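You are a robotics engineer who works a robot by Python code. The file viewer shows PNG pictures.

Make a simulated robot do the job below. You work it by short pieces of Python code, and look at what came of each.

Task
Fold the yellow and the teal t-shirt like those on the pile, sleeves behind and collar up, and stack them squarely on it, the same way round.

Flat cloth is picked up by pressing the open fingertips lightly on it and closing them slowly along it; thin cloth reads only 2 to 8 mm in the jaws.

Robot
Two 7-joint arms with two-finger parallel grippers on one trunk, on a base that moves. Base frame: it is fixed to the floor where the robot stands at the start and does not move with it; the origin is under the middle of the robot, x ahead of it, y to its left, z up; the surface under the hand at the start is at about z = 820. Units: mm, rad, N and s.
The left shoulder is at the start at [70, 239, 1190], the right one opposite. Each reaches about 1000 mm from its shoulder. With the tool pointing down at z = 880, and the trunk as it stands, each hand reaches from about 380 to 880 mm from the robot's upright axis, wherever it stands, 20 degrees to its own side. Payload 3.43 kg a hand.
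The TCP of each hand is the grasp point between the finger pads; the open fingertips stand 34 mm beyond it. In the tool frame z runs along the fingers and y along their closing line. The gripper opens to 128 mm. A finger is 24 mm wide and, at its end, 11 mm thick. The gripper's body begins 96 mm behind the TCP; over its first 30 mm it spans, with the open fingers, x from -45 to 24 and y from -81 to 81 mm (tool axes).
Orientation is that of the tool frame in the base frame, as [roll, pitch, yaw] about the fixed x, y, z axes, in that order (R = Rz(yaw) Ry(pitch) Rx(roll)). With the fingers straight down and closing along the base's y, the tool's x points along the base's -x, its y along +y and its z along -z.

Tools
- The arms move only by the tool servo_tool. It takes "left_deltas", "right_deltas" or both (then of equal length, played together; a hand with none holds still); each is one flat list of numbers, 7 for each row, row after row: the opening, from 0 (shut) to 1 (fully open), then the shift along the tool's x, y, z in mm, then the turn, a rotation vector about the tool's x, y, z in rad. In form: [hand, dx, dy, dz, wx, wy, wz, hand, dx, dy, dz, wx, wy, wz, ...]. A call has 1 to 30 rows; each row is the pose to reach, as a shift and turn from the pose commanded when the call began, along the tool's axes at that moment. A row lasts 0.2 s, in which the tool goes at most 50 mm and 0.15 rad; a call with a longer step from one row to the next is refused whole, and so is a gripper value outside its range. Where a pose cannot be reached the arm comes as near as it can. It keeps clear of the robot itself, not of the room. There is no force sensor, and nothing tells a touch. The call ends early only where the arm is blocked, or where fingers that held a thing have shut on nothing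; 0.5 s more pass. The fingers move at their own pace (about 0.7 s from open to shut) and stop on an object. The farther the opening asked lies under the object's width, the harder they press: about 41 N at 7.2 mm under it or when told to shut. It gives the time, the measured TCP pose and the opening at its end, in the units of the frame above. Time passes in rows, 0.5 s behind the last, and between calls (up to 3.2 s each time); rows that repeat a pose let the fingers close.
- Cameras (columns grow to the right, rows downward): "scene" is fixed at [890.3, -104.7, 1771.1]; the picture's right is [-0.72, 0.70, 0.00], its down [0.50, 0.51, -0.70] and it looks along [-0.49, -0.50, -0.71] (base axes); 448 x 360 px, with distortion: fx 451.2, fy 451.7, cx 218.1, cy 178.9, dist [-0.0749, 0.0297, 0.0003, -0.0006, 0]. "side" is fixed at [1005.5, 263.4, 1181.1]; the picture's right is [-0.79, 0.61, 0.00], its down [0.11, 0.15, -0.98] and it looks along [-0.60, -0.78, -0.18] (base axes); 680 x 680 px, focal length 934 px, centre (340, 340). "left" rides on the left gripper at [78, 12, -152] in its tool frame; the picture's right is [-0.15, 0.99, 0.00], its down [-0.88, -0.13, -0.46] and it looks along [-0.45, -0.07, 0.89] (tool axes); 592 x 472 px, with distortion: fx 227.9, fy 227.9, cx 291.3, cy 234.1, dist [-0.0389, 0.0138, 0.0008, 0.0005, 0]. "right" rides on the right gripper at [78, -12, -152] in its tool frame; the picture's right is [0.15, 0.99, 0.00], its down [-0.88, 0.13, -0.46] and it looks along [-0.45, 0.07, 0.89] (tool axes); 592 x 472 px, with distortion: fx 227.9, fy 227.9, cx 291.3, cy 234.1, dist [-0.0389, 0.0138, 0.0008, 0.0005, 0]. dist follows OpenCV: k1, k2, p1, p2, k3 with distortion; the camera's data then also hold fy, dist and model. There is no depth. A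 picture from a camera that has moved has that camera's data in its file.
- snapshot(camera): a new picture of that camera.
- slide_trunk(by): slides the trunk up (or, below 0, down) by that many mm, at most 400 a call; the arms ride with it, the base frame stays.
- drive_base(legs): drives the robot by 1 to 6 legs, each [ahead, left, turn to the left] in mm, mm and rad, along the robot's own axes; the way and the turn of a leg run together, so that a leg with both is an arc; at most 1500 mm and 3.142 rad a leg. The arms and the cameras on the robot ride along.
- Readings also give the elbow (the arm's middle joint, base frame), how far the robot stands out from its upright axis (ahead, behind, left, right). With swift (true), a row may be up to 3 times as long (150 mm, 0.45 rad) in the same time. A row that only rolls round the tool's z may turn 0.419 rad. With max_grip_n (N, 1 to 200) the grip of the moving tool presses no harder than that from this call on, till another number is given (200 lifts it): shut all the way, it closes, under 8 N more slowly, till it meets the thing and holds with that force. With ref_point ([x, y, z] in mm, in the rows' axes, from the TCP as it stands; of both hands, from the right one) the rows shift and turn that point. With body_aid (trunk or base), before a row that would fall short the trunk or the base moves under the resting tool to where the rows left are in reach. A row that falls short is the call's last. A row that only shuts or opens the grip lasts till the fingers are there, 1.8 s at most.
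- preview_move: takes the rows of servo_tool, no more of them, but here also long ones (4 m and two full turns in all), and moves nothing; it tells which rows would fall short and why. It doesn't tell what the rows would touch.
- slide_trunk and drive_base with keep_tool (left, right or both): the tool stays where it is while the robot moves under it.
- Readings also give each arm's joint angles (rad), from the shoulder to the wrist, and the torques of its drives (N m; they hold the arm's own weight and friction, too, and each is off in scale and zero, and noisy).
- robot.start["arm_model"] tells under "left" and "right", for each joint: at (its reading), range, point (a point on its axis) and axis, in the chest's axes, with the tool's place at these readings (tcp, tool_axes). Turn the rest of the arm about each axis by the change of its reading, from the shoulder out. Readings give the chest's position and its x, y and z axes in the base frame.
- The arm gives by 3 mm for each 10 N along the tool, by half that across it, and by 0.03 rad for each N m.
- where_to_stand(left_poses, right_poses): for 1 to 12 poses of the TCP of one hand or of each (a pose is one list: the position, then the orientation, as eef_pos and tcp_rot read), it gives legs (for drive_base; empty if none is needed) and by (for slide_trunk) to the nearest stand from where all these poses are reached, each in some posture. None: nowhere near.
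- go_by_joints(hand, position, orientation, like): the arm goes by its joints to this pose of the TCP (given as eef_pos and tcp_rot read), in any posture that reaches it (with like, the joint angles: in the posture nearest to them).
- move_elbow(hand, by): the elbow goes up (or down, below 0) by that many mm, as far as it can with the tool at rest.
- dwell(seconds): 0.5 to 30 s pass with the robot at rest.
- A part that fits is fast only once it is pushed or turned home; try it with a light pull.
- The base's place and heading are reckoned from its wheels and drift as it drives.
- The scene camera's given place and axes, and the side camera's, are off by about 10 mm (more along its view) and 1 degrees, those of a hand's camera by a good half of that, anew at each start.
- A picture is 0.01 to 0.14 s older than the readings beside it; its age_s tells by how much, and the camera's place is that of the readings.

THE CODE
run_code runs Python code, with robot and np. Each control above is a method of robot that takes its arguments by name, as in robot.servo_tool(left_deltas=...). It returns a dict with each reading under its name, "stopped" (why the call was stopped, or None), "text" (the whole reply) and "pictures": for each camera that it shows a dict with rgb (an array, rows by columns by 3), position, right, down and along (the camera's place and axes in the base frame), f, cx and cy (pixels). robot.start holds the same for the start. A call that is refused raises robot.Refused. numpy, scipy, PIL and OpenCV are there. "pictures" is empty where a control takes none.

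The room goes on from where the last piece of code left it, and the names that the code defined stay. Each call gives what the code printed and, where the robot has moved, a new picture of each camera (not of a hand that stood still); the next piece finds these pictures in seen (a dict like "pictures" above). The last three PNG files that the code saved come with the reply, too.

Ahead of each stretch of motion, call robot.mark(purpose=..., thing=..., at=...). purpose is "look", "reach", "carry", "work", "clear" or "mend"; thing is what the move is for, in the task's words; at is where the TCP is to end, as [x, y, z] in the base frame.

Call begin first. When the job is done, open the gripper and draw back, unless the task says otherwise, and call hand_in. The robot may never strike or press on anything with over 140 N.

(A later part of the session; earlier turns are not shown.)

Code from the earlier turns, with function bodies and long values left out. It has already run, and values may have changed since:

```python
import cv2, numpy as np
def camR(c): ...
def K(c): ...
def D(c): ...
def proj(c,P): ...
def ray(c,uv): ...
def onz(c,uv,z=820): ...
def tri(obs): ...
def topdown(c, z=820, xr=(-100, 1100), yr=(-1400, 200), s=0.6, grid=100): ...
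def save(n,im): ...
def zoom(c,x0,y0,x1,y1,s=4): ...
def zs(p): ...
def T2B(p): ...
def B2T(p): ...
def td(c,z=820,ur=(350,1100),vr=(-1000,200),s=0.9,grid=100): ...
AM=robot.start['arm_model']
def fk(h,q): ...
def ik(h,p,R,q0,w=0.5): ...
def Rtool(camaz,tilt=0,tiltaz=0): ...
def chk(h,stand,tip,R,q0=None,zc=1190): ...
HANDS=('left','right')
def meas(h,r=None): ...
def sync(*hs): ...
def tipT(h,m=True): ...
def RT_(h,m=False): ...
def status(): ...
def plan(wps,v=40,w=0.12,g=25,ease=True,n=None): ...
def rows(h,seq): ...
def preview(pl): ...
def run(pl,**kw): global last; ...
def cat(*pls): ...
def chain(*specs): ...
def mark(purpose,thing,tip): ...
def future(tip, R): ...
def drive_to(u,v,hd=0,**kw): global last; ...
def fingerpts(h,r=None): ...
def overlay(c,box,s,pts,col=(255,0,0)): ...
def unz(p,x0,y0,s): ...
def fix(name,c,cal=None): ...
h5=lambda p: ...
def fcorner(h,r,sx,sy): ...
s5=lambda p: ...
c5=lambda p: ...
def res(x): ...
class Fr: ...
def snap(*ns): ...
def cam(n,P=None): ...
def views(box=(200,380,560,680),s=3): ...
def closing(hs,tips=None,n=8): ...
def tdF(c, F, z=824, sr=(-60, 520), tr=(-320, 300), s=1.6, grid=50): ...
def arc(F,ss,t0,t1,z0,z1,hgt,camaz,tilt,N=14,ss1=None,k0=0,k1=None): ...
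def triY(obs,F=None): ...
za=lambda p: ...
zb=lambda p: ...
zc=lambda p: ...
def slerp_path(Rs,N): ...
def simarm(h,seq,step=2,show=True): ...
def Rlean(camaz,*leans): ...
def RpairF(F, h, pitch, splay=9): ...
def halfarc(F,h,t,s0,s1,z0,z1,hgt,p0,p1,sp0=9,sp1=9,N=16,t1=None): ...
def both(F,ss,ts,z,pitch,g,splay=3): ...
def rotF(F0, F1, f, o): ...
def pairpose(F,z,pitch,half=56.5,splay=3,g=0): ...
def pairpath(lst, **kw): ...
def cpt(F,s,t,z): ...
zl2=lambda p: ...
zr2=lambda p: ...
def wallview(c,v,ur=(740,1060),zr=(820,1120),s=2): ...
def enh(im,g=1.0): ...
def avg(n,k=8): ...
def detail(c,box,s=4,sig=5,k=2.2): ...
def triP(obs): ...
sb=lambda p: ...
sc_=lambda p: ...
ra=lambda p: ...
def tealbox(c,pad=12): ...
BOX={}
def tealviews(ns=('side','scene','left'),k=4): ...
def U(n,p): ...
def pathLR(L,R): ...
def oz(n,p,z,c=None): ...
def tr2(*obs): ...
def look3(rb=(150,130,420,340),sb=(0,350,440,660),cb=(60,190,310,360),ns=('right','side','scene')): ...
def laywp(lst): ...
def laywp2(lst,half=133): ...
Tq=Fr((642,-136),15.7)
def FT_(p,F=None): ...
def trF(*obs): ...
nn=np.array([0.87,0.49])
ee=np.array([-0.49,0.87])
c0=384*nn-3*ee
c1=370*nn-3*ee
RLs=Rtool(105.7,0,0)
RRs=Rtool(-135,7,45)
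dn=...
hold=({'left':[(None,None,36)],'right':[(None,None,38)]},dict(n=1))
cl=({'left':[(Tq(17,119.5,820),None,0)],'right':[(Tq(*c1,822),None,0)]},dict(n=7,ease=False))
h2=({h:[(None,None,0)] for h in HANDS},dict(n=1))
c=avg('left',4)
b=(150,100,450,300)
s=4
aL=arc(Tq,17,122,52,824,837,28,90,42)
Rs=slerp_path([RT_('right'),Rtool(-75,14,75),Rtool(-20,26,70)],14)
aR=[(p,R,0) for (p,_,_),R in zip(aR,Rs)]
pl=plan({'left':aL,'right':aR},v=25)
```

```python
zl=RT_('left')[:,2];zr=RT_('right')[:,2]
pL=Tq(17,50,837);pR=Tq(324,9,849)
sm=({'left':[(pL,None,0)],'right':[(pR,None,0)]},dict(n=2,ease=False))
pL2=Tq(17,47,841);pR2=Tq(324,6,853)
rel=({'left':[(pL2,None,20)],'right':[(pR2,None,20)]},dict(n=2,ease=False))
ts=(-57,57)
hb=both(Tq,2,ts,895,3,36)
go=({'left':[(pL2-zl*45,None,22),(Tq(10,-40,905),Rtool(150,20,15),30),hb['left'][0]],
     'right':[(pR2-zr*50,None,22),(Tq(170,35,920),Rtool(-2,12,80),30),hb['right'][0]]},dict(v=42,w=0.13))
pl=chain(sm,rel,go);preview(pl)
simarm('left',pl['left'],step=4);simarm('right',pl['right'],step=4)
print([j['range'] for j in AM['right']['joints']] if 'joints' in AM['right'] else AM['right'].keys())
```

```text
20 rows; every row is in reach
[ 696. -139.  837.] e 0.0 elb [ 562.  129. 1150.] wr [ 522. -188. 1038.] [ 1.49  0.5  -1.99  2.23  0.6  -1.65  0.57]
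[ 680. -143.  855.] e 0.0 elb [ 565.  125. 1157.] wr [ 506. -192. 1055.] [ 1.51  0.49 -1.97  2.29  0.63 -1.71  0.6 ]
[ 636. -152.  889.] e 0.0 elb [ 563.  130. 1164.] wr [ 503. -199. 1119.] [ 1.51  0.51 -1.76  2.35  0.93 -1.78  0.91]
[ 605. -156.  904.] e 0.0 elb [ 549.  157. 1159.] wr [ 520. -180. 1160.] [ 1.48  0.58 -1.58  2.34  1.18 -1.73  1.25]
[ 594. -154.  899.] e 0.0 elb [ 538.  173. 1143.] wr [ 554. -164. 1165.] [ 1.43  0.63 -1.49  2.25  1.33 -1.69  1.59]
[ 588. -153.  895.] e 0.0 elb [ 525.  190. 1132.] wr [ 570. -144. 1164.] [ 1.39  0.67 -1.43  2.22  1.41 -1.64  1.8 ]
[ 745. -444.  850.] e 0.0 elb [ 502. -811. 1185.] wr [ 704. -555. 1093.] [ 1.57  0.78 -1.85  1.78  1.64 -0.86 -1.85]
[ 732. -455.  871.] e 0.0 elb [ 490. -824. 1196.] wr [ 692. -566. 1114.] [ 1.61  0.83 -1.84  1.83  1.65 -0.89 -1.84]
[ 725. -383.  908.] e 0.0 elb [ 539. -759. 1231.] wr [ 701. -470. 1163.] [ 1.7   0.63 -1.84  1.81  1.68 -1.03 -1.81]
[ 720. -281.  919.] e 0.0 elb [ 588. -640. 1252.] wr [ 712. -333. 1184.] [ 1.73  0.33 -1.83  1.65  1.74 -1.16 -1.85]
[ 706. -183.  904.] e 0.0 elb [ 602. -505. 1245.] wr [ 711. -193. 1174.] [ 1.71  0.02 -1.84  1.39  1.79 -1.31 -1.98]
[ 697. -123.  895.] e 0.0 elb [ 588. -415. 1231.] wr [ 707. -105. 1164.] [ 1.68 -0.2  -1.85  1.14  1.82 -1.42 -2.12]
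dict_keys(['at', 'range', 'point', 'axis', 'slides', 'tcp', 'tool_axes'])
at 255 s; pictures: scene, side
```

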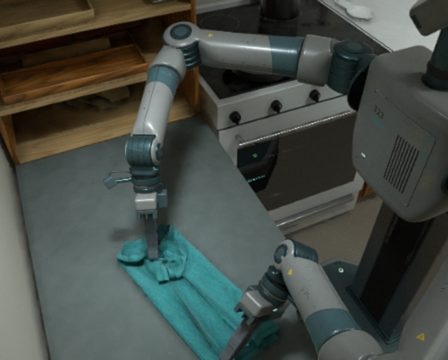

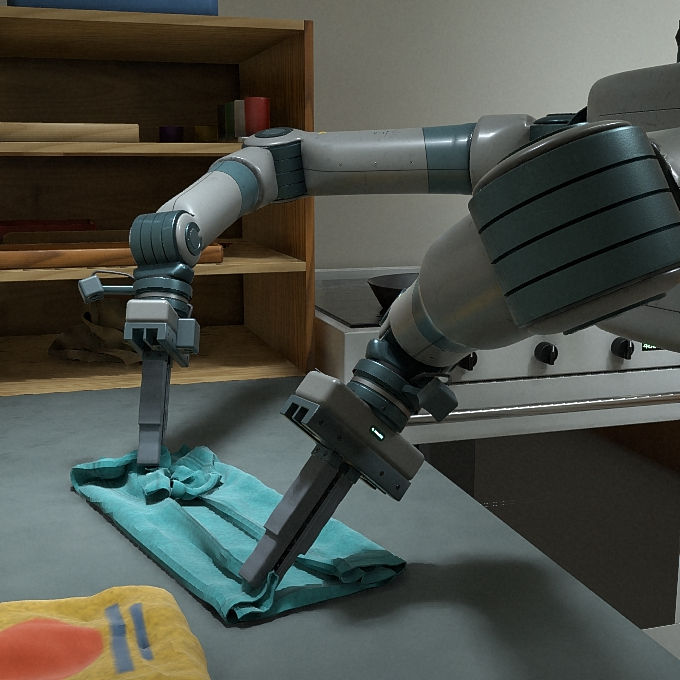

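```python
go1=({'left':[(pL2-zl*45,None,22),(Tq(12,-20,898),Rtool(130,28,15),27)],'right':[(pR2-zr*45,None,22),(Tq(285,0,915),Rtool(-14,21,75),27)]},dict(v=42,w=0.13))
mark('clear','teal t-shirt far side',Tq(285,0,915))
run(chain(sm,rel,go1));status();snap()
c=avg('side',6);b=(50,420,420,640);s=3.3;BOX['side']=(b[0],b[1],s);save('a',detail(c,b,s,sig=7,k=1.8))
save('b',tdF(avg('right',4),Tq,836,(150,460),(-130,130),3.8,25))
save('c',tdF(avg('scene',6),Tq,836,(-30,480),(-200,200),2.2,50))
```

```text
left tip [ 626.1 -153.7  898. ] cmd [ 626. -153.  898.] w 27.0 z [ 0.45  0.12 -0.88] x [-0.6   0.78 -0.2 ] elb [ 553.  147. 1164.] 
    q [1.504, 0.559, -1.684, 2.381, 0.993, -1.751, 0.934] tq [30.39, 1.39, 9.58, -1.66, -0.87, -0.27, -0.42]
right tip [ 718.9 -412.1  915.2] cmd [ 719.1 -410.4  915. ] w 26.8 z [ 0.09  0.34 -0.93] x [ 0.97 -0.24  0.  ] elb [ 518. -789. 1234.] 
    q [1.716, 0.716, -1.84, 1.861, 1.698, -1.014, -1.796] tq [24.82, -2.19, 10.11, -0.14, 0.04, 0.26, -0.03]
t 257.2 stopped None chest [ 110. -294. 1193.]
at 257 s; pictures: scene, right, left, side, a.png, b.png, c.png
```

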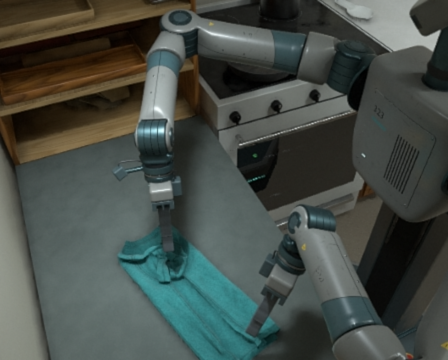

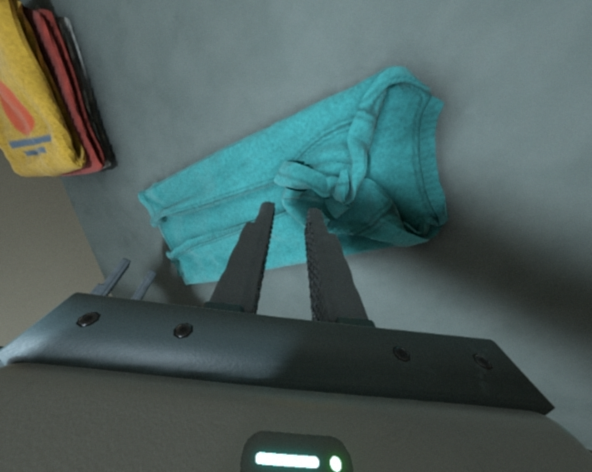

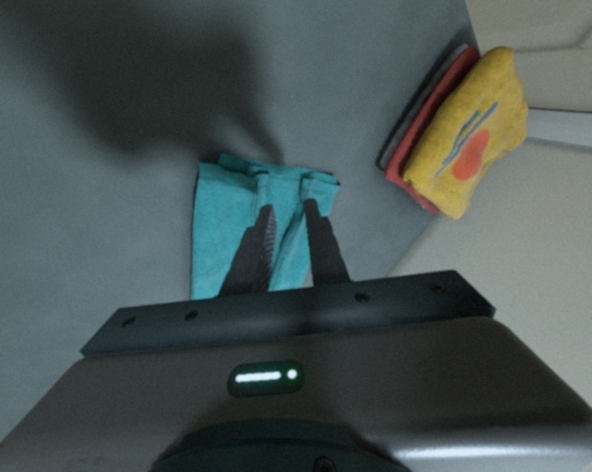

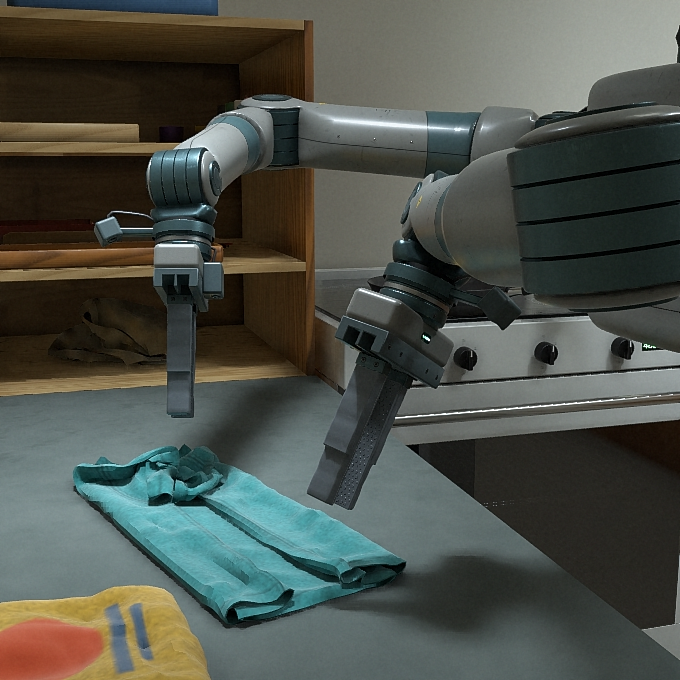

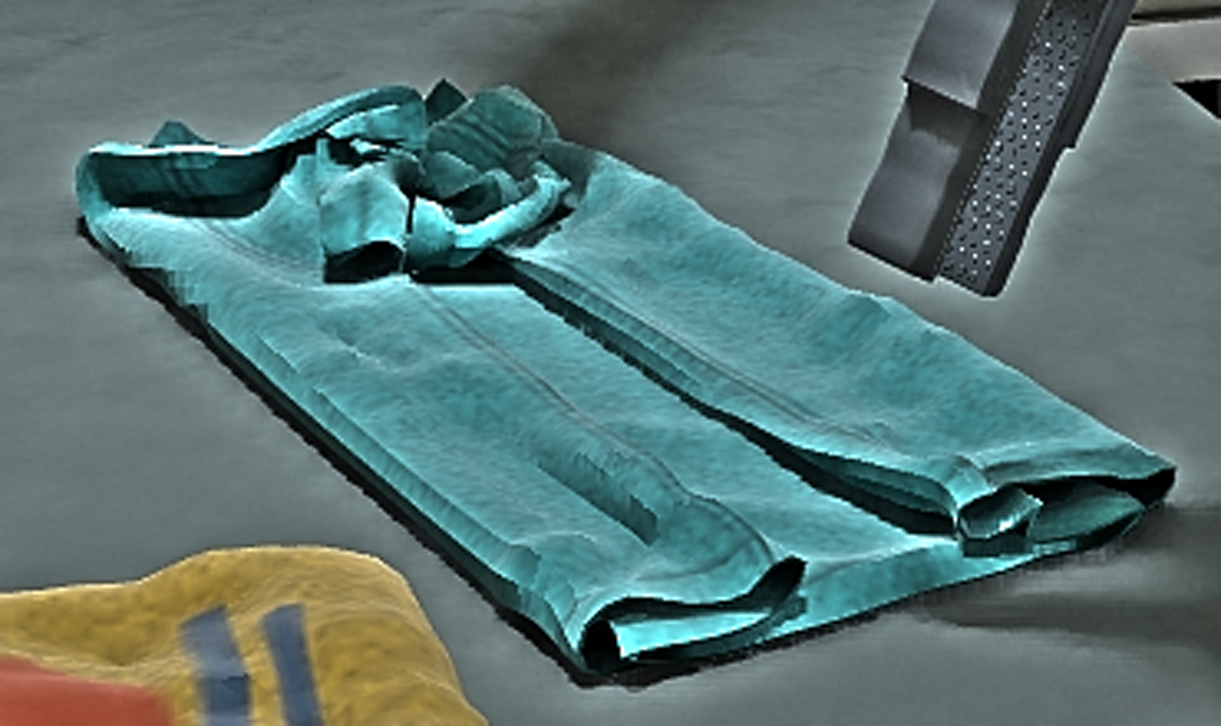

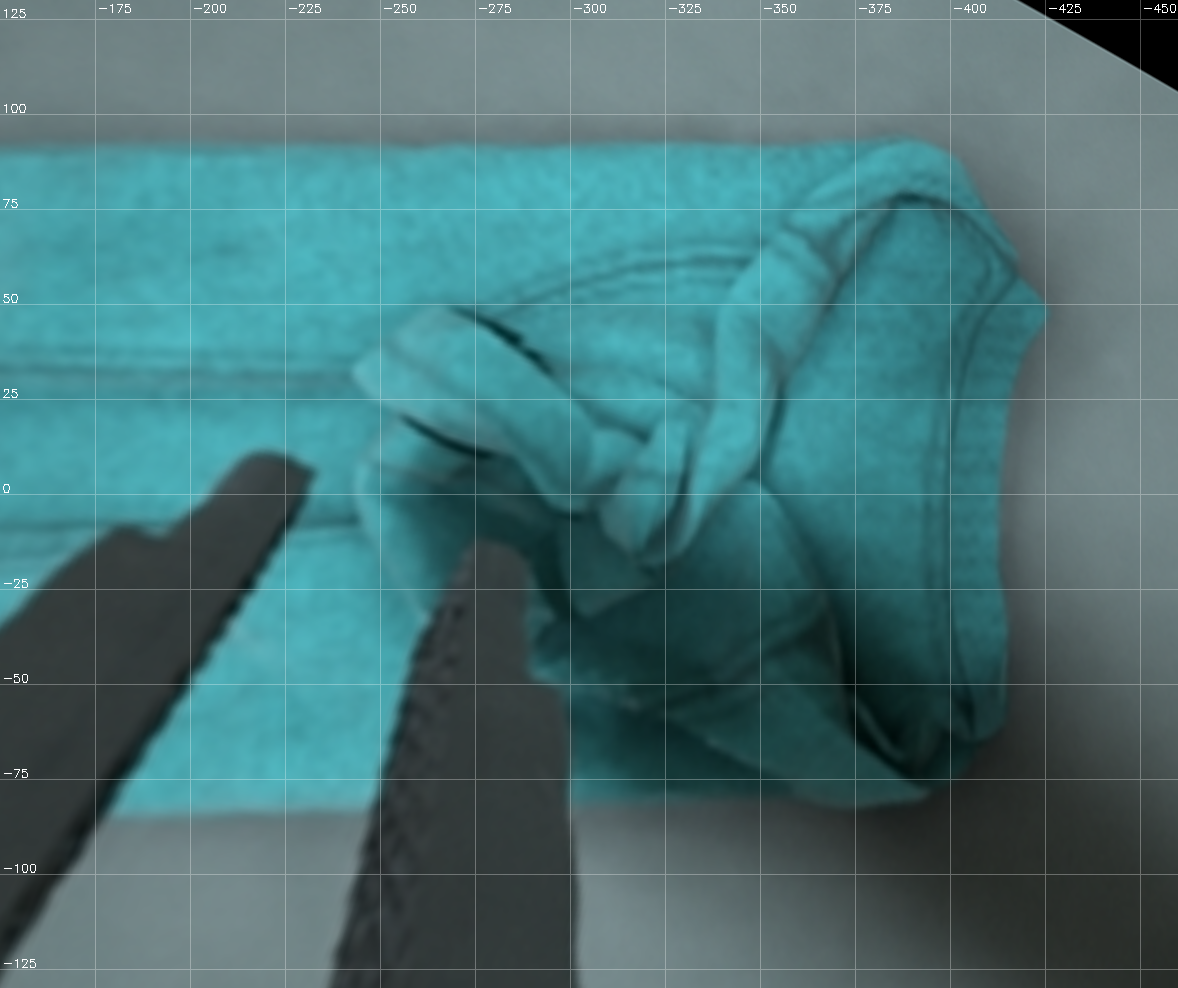

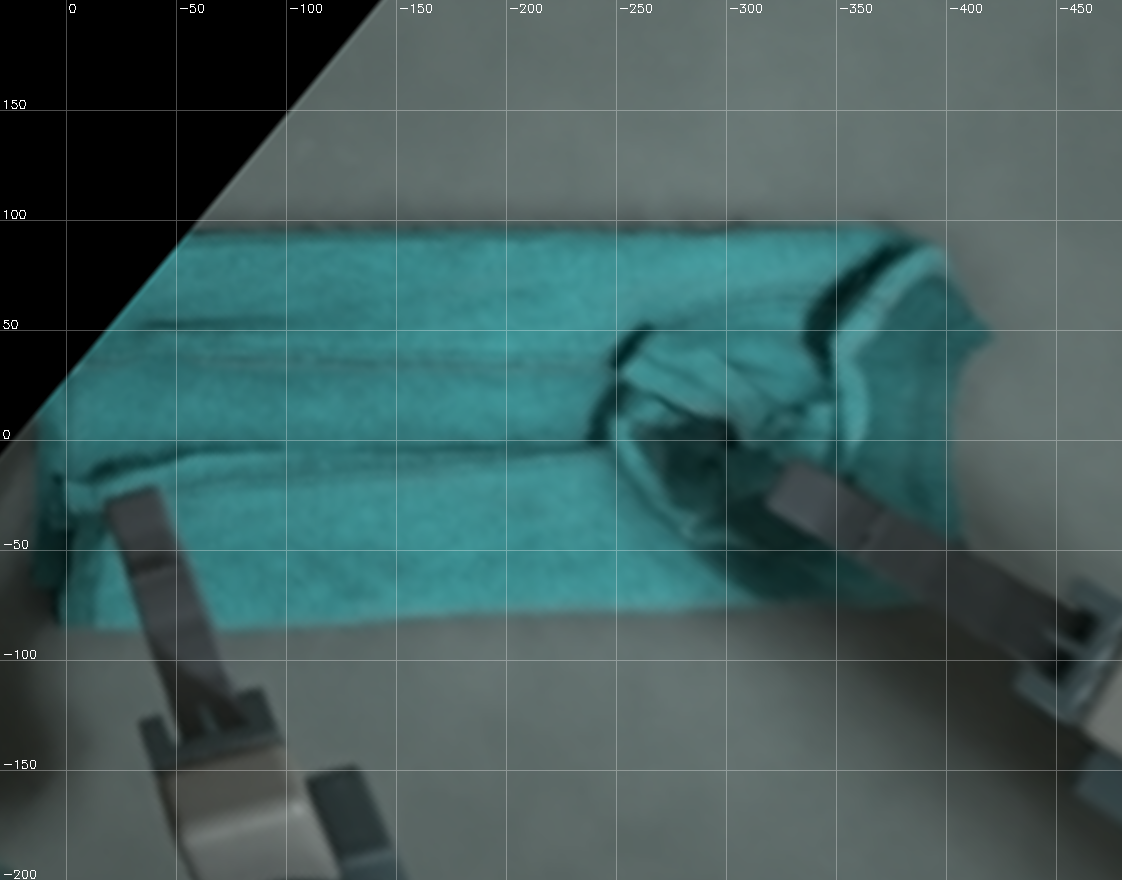

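```python
c=avg('side',10);b=(120,430,240,520);s=10;BOX['side']=(b[0],b[1],s);save('a',detail(c,b,s,sig=7,k=1.6))
c=avg('right',10);b=(260,90,420,250);s=7;BOX['right']=(b[0],b[1],s);save('b',detail(c,b,s,sig=7,k=2.2))
c=avg('scene',10);b=(125,225,200,295);s=14;BOX['scene']=(b[0],b[1],s);save('c',detail(c,b,s,sig=5,k=2.0))
```

```text
at 257 s; pictures: a.png, b.png, c.png
```

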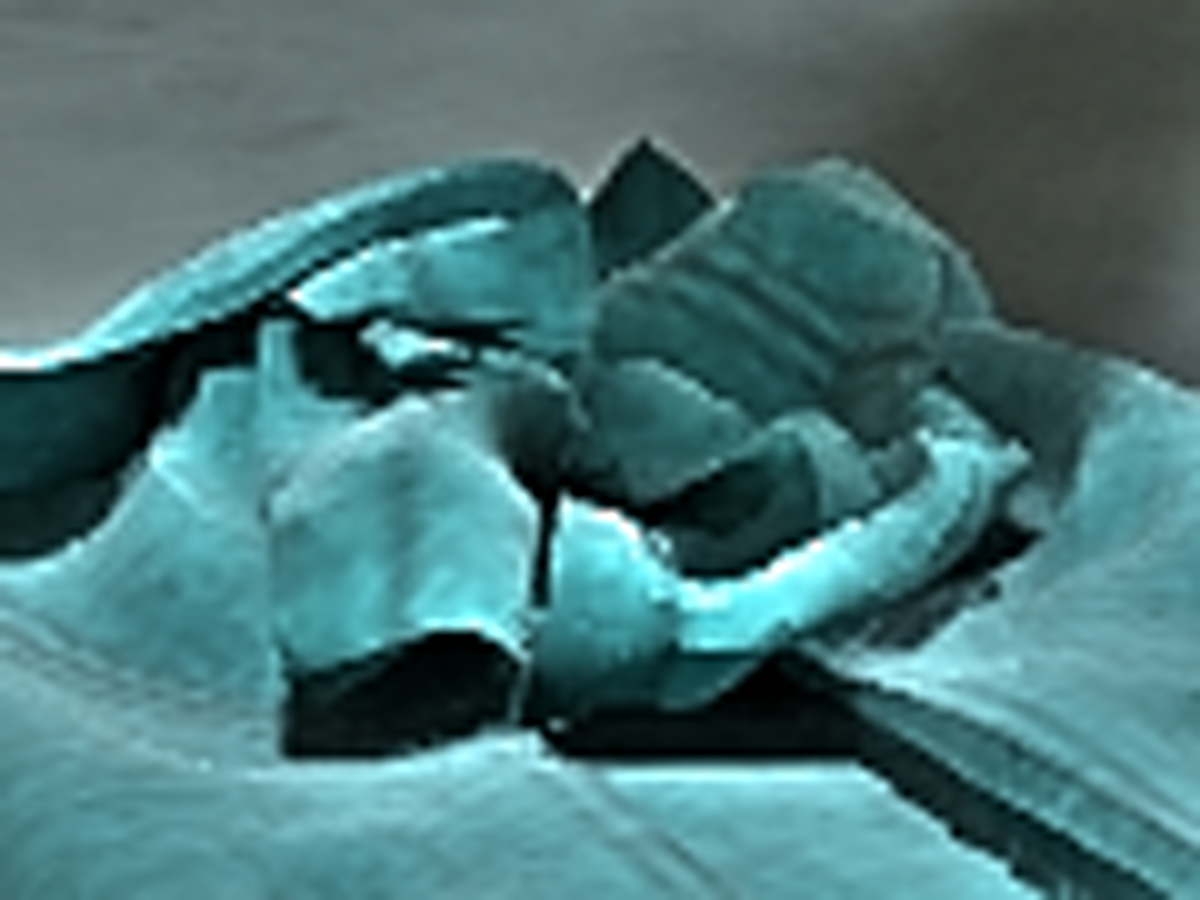

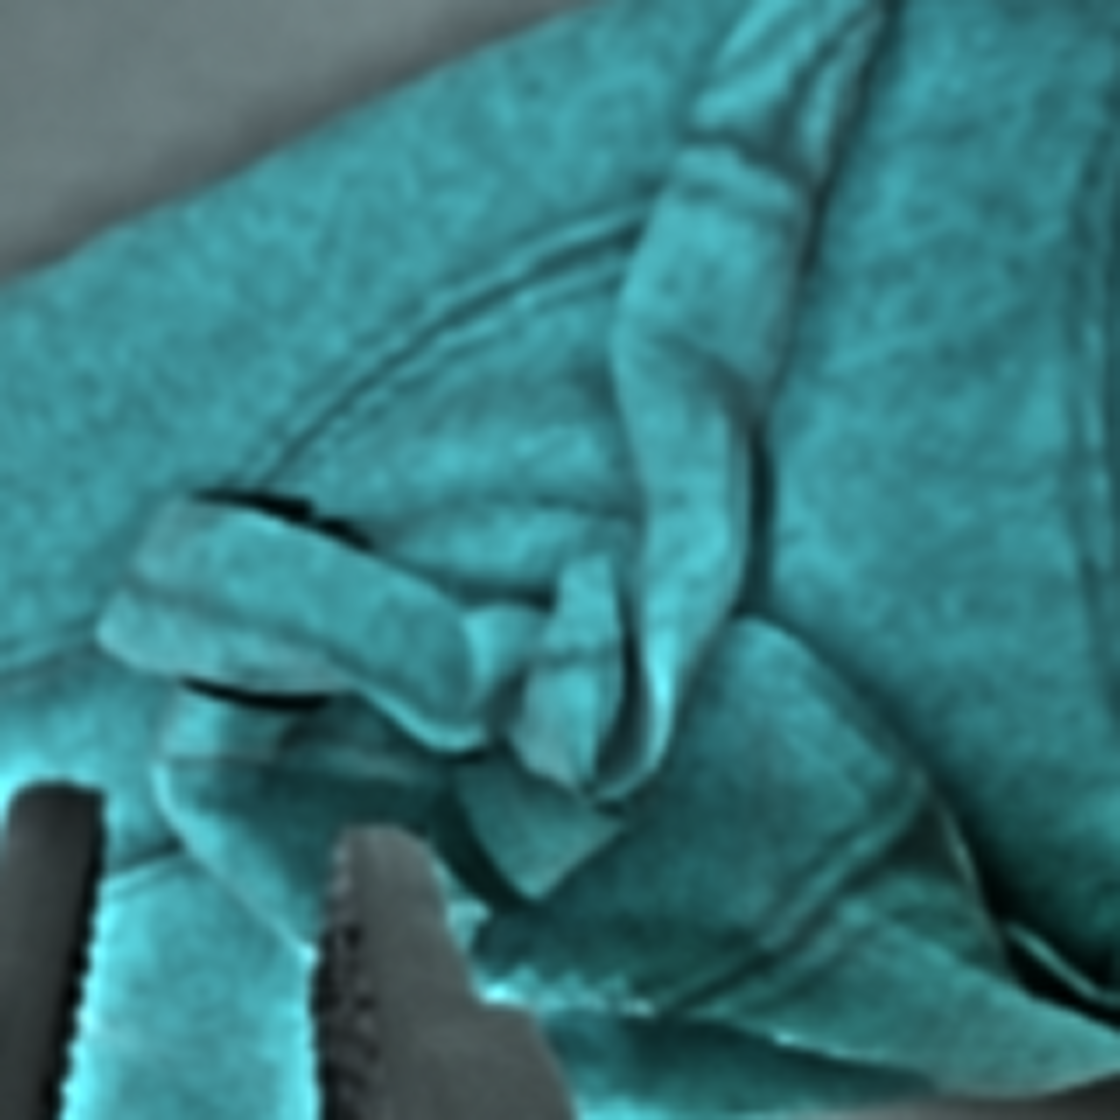

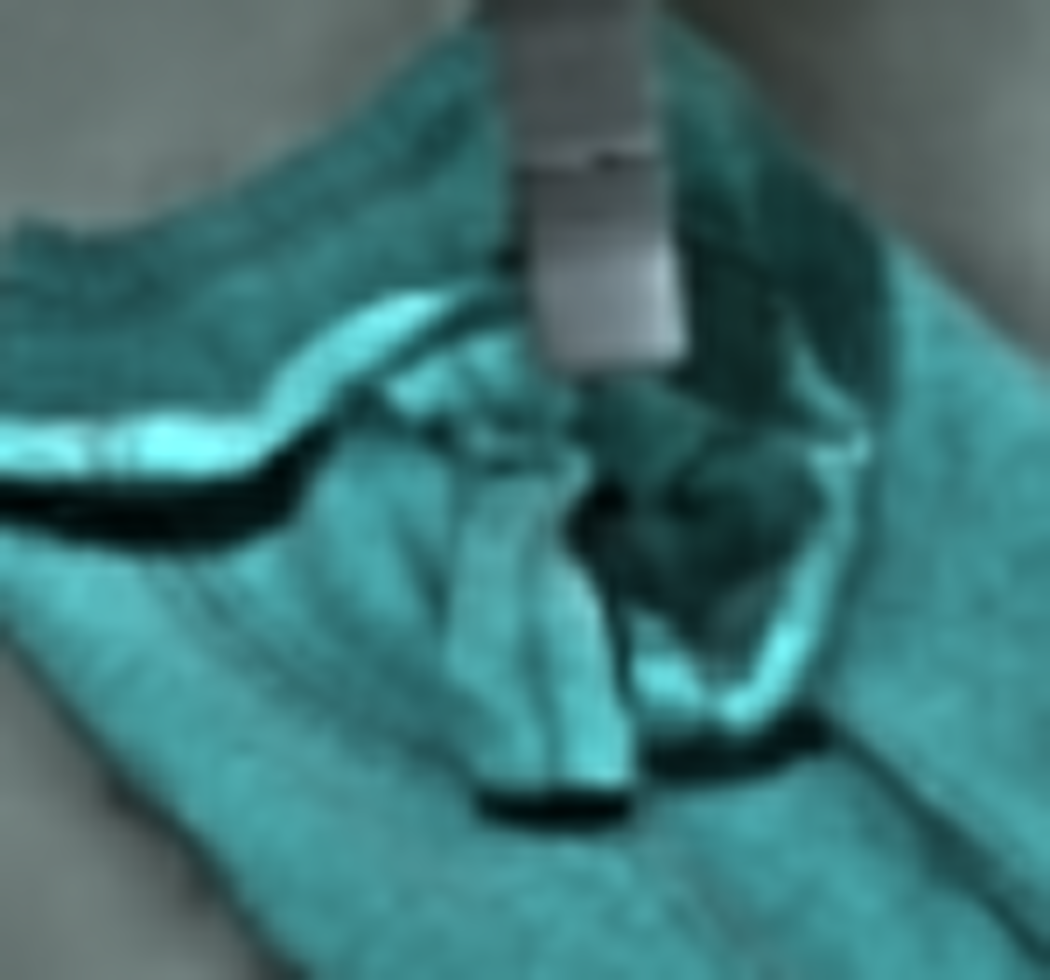

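```python
for nm,a,b in [('cuff corner',(292,297),(590,555)),('ridge end',(560,175),(630,790)),('ridge mid',(400,190),(690,560)),('cuff lower',(280,675),(190,500)),('tuck lower',(520,640),(105,635)),('flap mid',(410,395),(440,610)),('near shoulder',(830,165),(1000,930))]:
    print(nm,trF(('side',a),('right',b)))
```

```text
cuff corner (array([331.5,  19.8, 857.8]), array([0.1, 0.1]))
ridge end (array([329.7, -12.1, 867.1]), array([0.2, 0.2]))
ridge mid (array([342.5,   9.2, 864.4]), array([6.6, 6.6]))
cuff lower (array([269.3,  46.7, 837.4]), array([0.3, 0.3]))
tuck lower (array([249. ,  29.5, 843.6]), array([1.4, 1.4]))
flap mid (array([307. ,  17.3, 852.3]), array([1.1, 1.1]))
near shoulder (array([369.1, -56.4, 848. ]), array([7.1, 7.1]))
at 257 s; pictures: none, as the robot has not moved
```

```python
ts=(-56,58)
hb=both(Tq,2,ts,893,3,36)
go=({'left':[(Tq(8,-45,902),Rtool(160,16,15),31),hb['left'][0]],
     'right':[(Tq(150,35,920),Rtool(0,11,80),31),hb['right'][0]]},dict(v=42,w=0.13))
pl=chain(go);preview(pl)
mark('reach','teal t-shirt hem',Tq(2,58,893))
run(pl);status();snap()
save('a',tdF(avg('right',4),Tq,828,(-70,120),(-130,130),4.2,25))
save('b',tdF(avg('left',4),Tq,828,(-70,120),(-130,130),4.2,25))
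c=avg('side',6);b=(170,520,430,650);s=4.7;BOX['side']=(b[0],b[1],s);save('c',detail(c,b,s,sig=7,k=1.8))
```

```text
11 rows; every row is in reach
left tip [ 588.5 -152.7  892.5] cmd [ 588.6 -153.1  893. ] w 36.0 z [ 0.07 -0.04 -1.  ] x [-0.96 -0.27 -0.05] elb [ 522.  188. 1119.] 
    q [1.344, 0.67, -1.382, 2.236, 1.388, -1.676, 1.803] tq [29.31, 2.22, 9.67, -0.7, -0.43, 0.22, -0.35]
right tip [ 698.2 -122.2  892.7] cmd [ 698.4 -122.2  893. ] w 35.8 z [-0.04 -0.07 -1.  ] x [ 0.96  0.27 -0.06] elb [ 586. -415. 1235.] 
    q [1.696, -0.201, -1.862, 1.15, 1.833, -1.41, -2.11] tq [27.6, 1.73, 7.77, -2.55, 0.01, 0.01, -0.11]
t 260.6 stopped None chest [ 110. -292. 1193.]
at 261 s; pictures: scene, right, left, side, a.png, b.png, c.png
```

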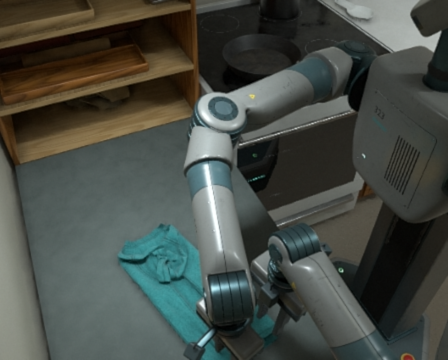

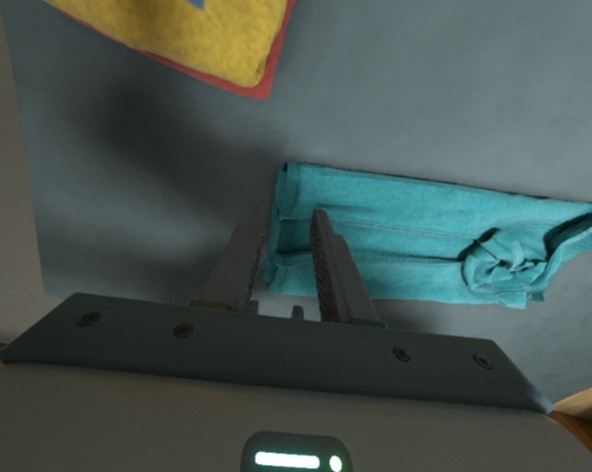

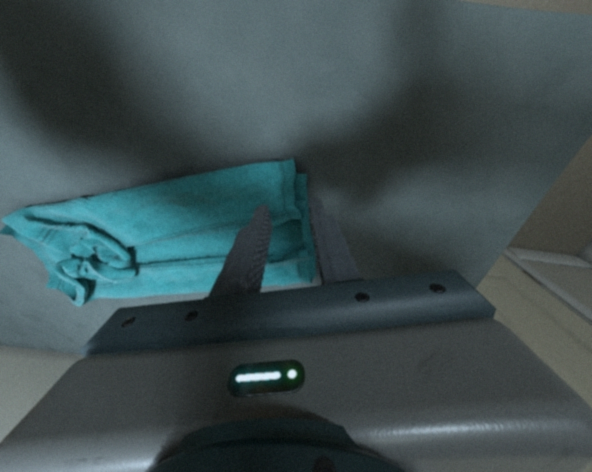

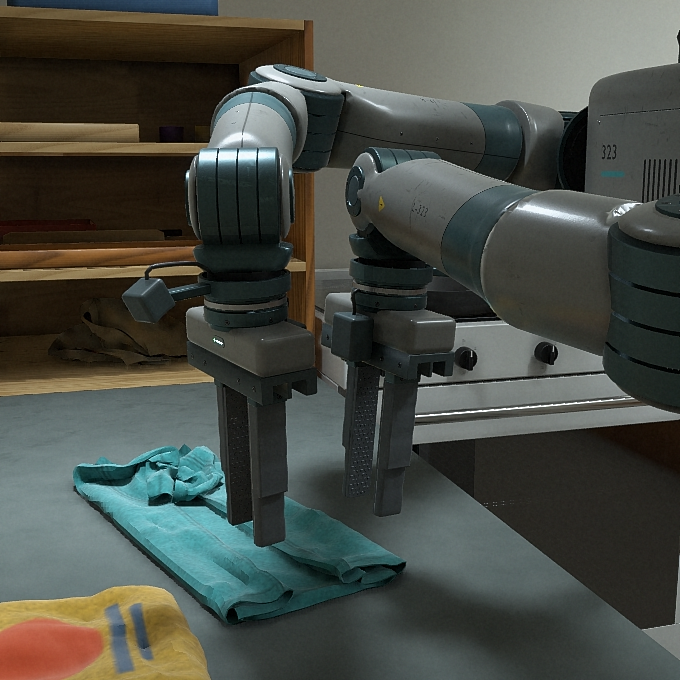

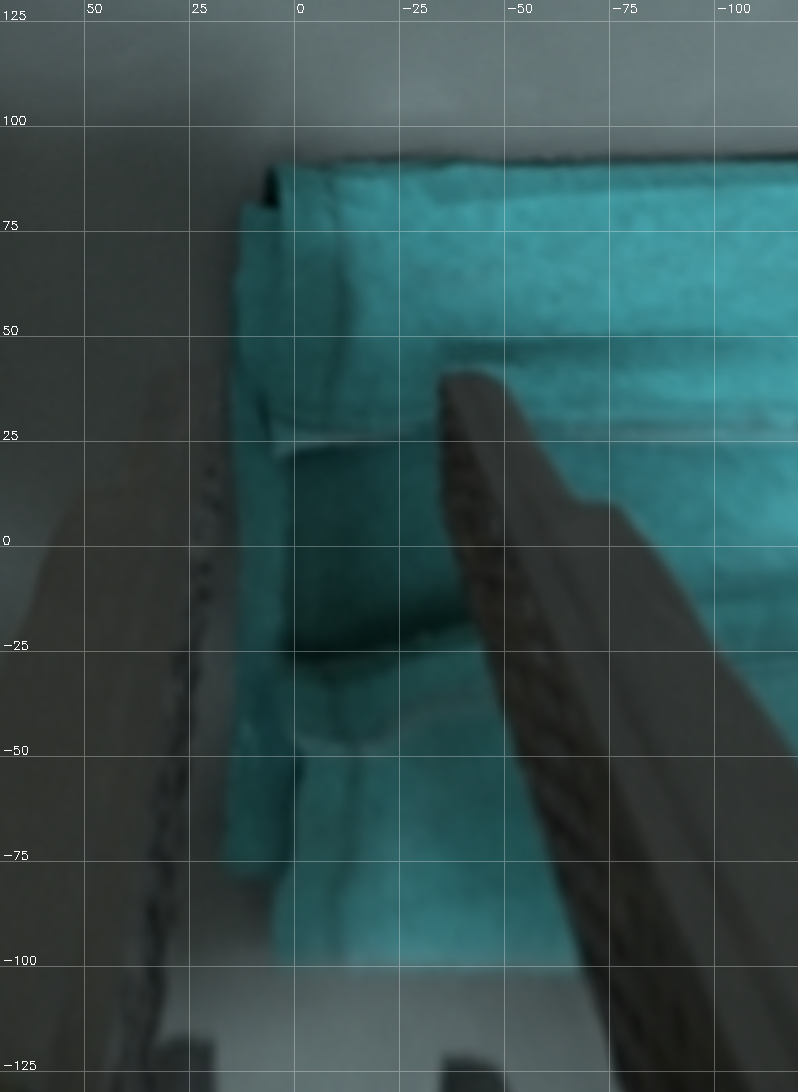

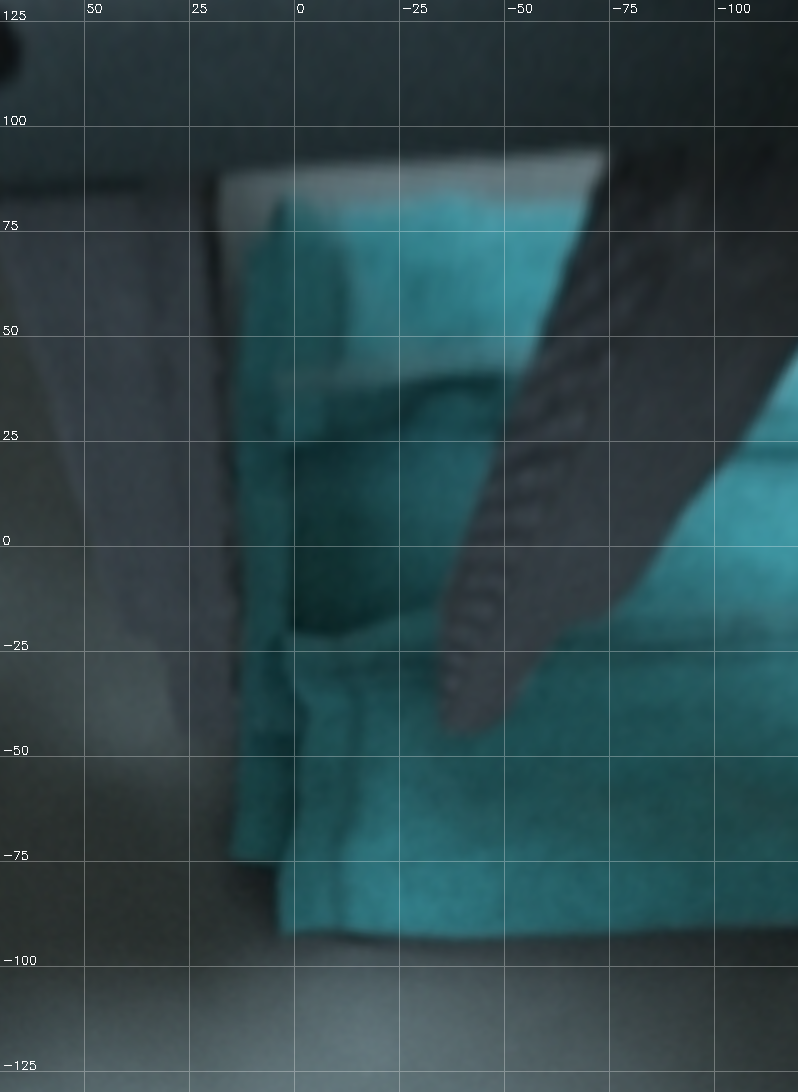

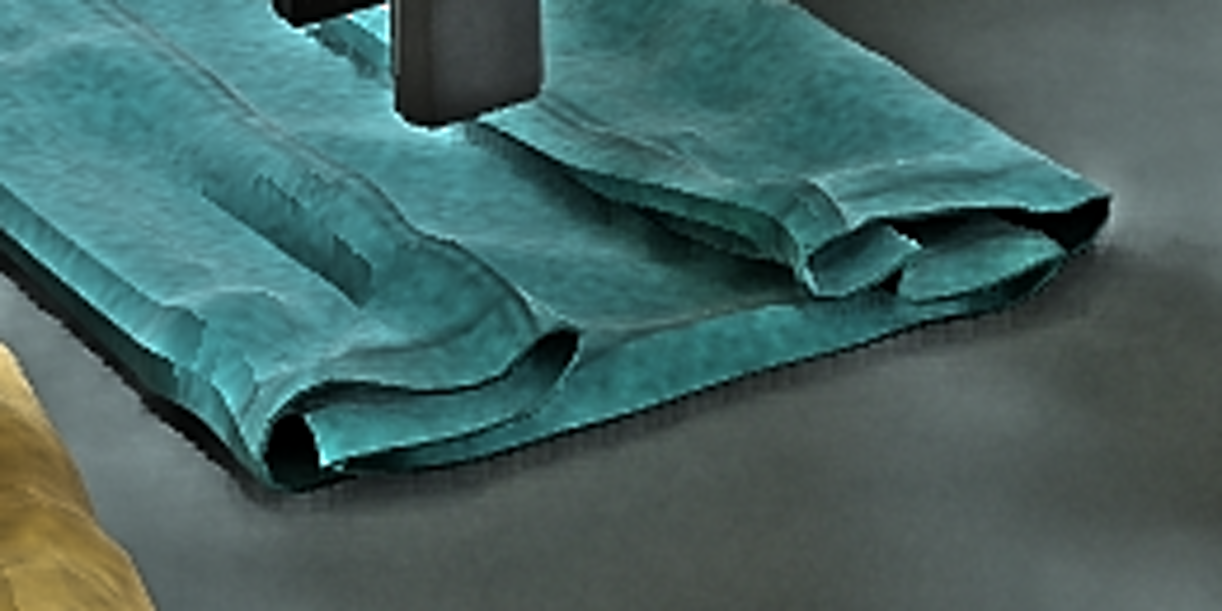

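```python
ts=(-58,55)
a=both(Tq,2.5,ts,858,3,39);b=both(Tq,2.5,ts,819.5,3,39)
dn=({h:a[h]+b[h] for h in HANDS},dict(v=22))
hold=({h:[(None,None,39)] for h in HANDS},dict(n=1))
cl=(both(Tq,18,ts,821,3,0),dict(n=8,ease=False))
h2=({h:[(None,None,0)] for h in HANDS},dict(n=1))
pl=chain(dn,hold,cl,h2);preview(pl)
mark('reach','teal t-shirt hem',Tq(18,55,821))
run(pl);status();snap()
c=avg('side',4);b=(170,500,430,650);s=4.7;BOX['side']=(b[0],b[1],s);save('a',detail(c,b,s,sig=7,k=1.8))
hL=halfarc(Tq,'left',-58,18,375,824,853,130,3,-13,3,3,t1=-54)
hR=halfarc(Tq,'right',55,18,375,824,853,130,3,-20,3,10,t1=59)
plh=plan({'left':hL,'right':hR},v=32);preview(plh)
simarm('left',plh['left'],step=5);simarm('right',plh['right'],step=5)
```

```text
15 rows; every row is in reach
left tip [ 591.3 -167.4  823.7] cmd [ 591. -169.  821.] w 4.5 z [ 0.07 -0.04 -1.  ] x [-0.96 -0.27 -0.06] elb [ 519.  175. 1078.] 
    q [1.239, 0.634, -1.463, 2.176, 1.23, -1.607, 1.782] tq [25.3, 1.01, 6.71, -0.77, -0.07, 1.44, -0.36]
right tip [ 699.3 -136.2  824.1] cmd [ 699.8 -138.4  821. ] w 4.0 z [-0.03 -0.06 -1.  ] x [ 0.96  0.27 -0.05] elb [ 592. -424. 1194.] 
    q [1.599, -0.18, -1.918, 1.162, 1.756, -1.326, -2.107] tq [23.65, 1.91, 4.83, -2.47, -0.63, -0.85, -0.03]
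t 264.1 stopped None chest [ 109. -291. 1193.]
17 rows; left hand would fall short: row 16, 17 (row 16: joint 2 at its end (1 is at the shoulder); short by 12.0 mm and 0.017 rad; no clear posture reaches the last pose from here; it does with the base 100.0 mm ahead and 0.0 to the left; it does with the tool turned by [-0.262, 0.017, -0.017] rad about the base axes; with body_aid the robot looks for a place from which the rows are in reach)
[ 592. -171.  836.] e 0.0 elb [ 526.  170. 1083.] wr [ 575. -163. 1106.] [ 1.26  0.61 -1.45  2.16  1.27 -1.63  1.79]
[ 618. -261.  949.] e 0.0 elb [ 589.   55. 1157.] wr [ 608. -277. 1218.] [ 1.47  0.32 -1.38  1.94  1.5  -1.81  1.88]
[ 660. -405.  962.] e 0.0 elb [ 599. -110. 1183.] wr [ 655. -440. 1230.] [ 1.54 -0.07 -1.43  1.44  1.49 -1.84  1.76]
[ 691. -509.  868.] e 15.9 elb [ 557. -238. 1148.] wr [ 685. -550. 1134.] [ 1.45 -0.38 -1.57  0.9   1.39 -1.72  1.54]
[ 691. -512.  853.] e 20.5 elb [ 555. -238. 1136.] wr [ 684. -550. 1118.] [ 1.42 -0.38 -1.57  0.89  1.37 -1.71  1.54]
[ 700. -140.  836.] e 0.0 elb [ 593. -428. 1199.] wr [ 712. -126. 1106.] [ 1.61 -0.16 -1.9   1.16  1.77 -1.34 -2.13]
[ 727. -231.  949.] e 0.0 elb [ 600. -542. 1257.] wr [ 758. -246. 1216.] [ 1.73  0.11 -1.78  1.32  1.91 -1.42 -2.26]
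[ 769. -374.  962.] e 0.0 elb [ 581. -658. 1246.] wr [ 816. -415. 1225.] [ 1.71  0.38 -1.74  1.29  1.96 -1.49 -2.55]
[ 800. -479.  868.] e 0.0 elb [ 568. -699. 1174.] wr [ 867. -550. 1120.] [ 1.53  0.49 -1.72  1.05  1.99 -1.48 -2.93]
[ 800. -481.  853.] e 0.0 elb [ 569. -697. 1164.] wr [ 870. -556. 1103.] [ 1.5   0.48 -1.72  1.02  2.   -1.48 -2.96]
at 265 s; pictures: scene, right, left, side, a.png
```

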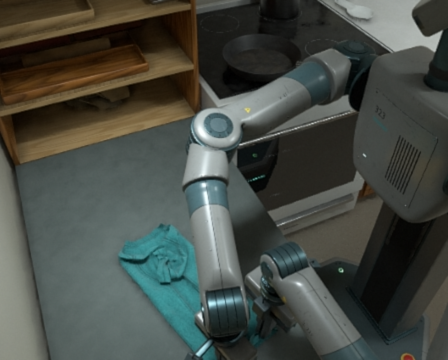

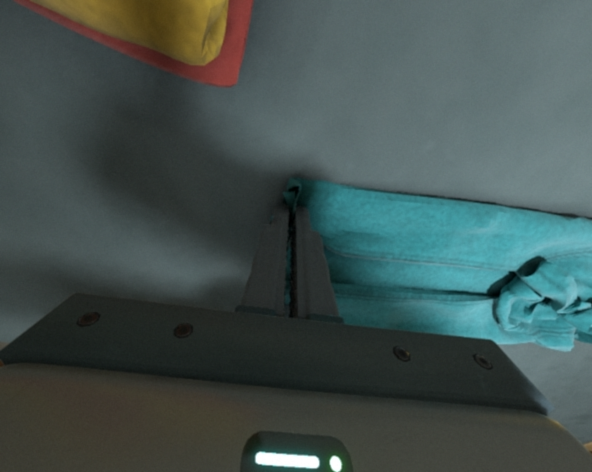

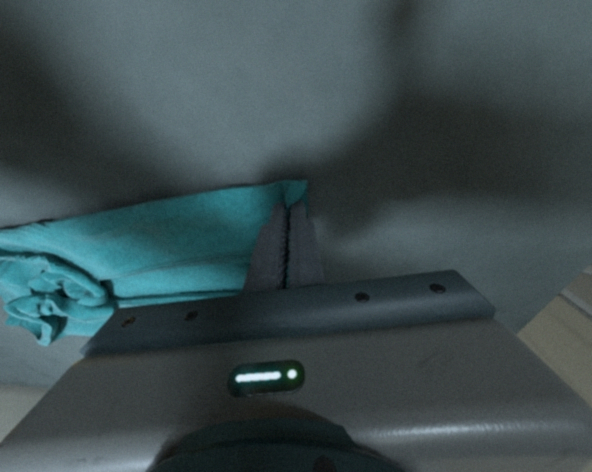

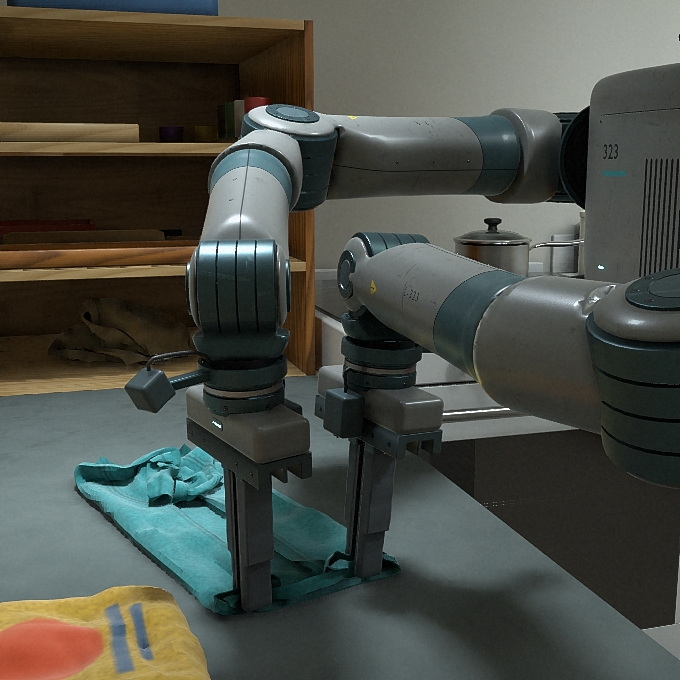

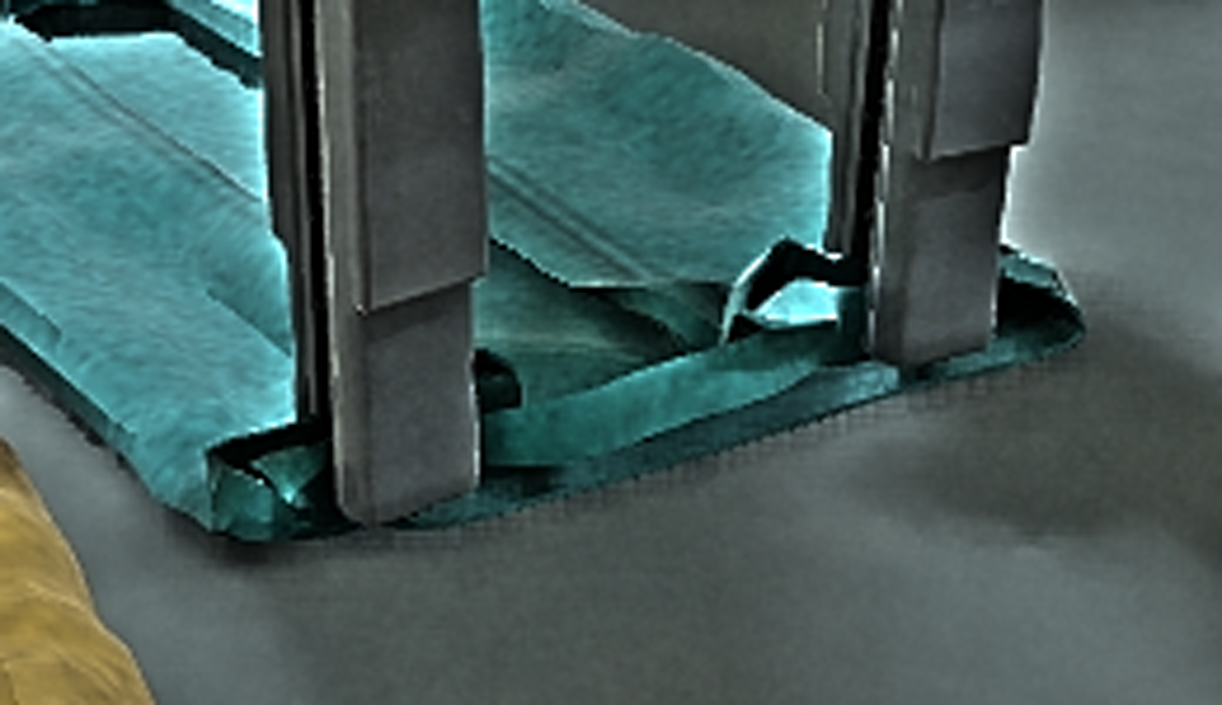

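```python
print(np.round(AM['right']['range'],2).tolist());print(np.round(AM['left']['range'],2).tolist())
hL=halfarc(Tq,'left',-58,18,375,824,853,130,3,-5,3,2,t1=-54)
hR=halfarc(Tq,'right',55,18,375,824,853,130,3,-15,3,8,t1=59)
plh=plan({'left':hL,'right':hR},v=32);preview(plh)
simarm('left',plh['left'],step=8);simarm('right',plh['right'],step=8)
```

```text
[[-1.15, 2.97], [-0.4, 2.57], [-2.57, 2.57], [0.03, 2.51], [-2.86, 2.86], [-2.01, 2.01], [-3.0, 3.0]]
[[-1.15, 2.97], [-0.4, 2.57], [-2.57, 2.57], [0.03, 2.51], [-2.86, 2.86], [-2.01, 2.01], [-3.0, 3.0]]
17 rows; every row is in reach
[ 592. -171.  836.] e 0.0 elb [ 526.  172. 1083.] wr [ 575. -162. 1106.] [ 1.26  0.61 -1.45  2.16  1.26 -1.63  1.79]
[ 643. -346.  968.] e 0.0 elb [ 602.  -25. 1169.] wr [ 633. -354. 1238.] [ 1.5   0.13 -1.36  1.72  1.49 -1.81  1.84]
[ 691. -512.  853.] e 0.0 elb [ 561. -224. 1131.] wr [ 689. -537. 1122.] [ 1.41 -0.35 -1.53  0.94  1.35 -1.65  1.55]
[ 691. -512.  853.] e 0.0 elb [ 561. -224. 1131.] wr [ 689. -537. 1122.] [ 1.41 -0.35 -1.53  0.94  1.35 -1.65  1.55]
[ 700. -140.  836.] e 0.0 elb [ 593. -428. 1199.] wr [ 711. -125. 1106.] [ 1.61 -0.16 -1.9   1.16  1.77 -1.34 -2.13]
[ 752. -316.  968.] e 0.0 elb [ 590. -612. 1265.] wr [ 785. -337. 1236.] [ 1.75  0.27 -1.77  1.35  1.92 -1.46 -2.39]
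[ 800. -481.  853.] e 0.0 elb [ 567. -702. 1177.] wr [ 855. -538. 1111.] [ 1.54  0.49 -1.77  1.12  1.94 -1.42 -2.87]
[ 800. -481.  853.] e 0.0 elb [ 567. -702. 1177.] wr [ 855. -538. 1111.] [ 1.54  0.49 -1.77  1.12  1.94 -1.42 -2.87]
at 268 s; pictures: scene, side
```

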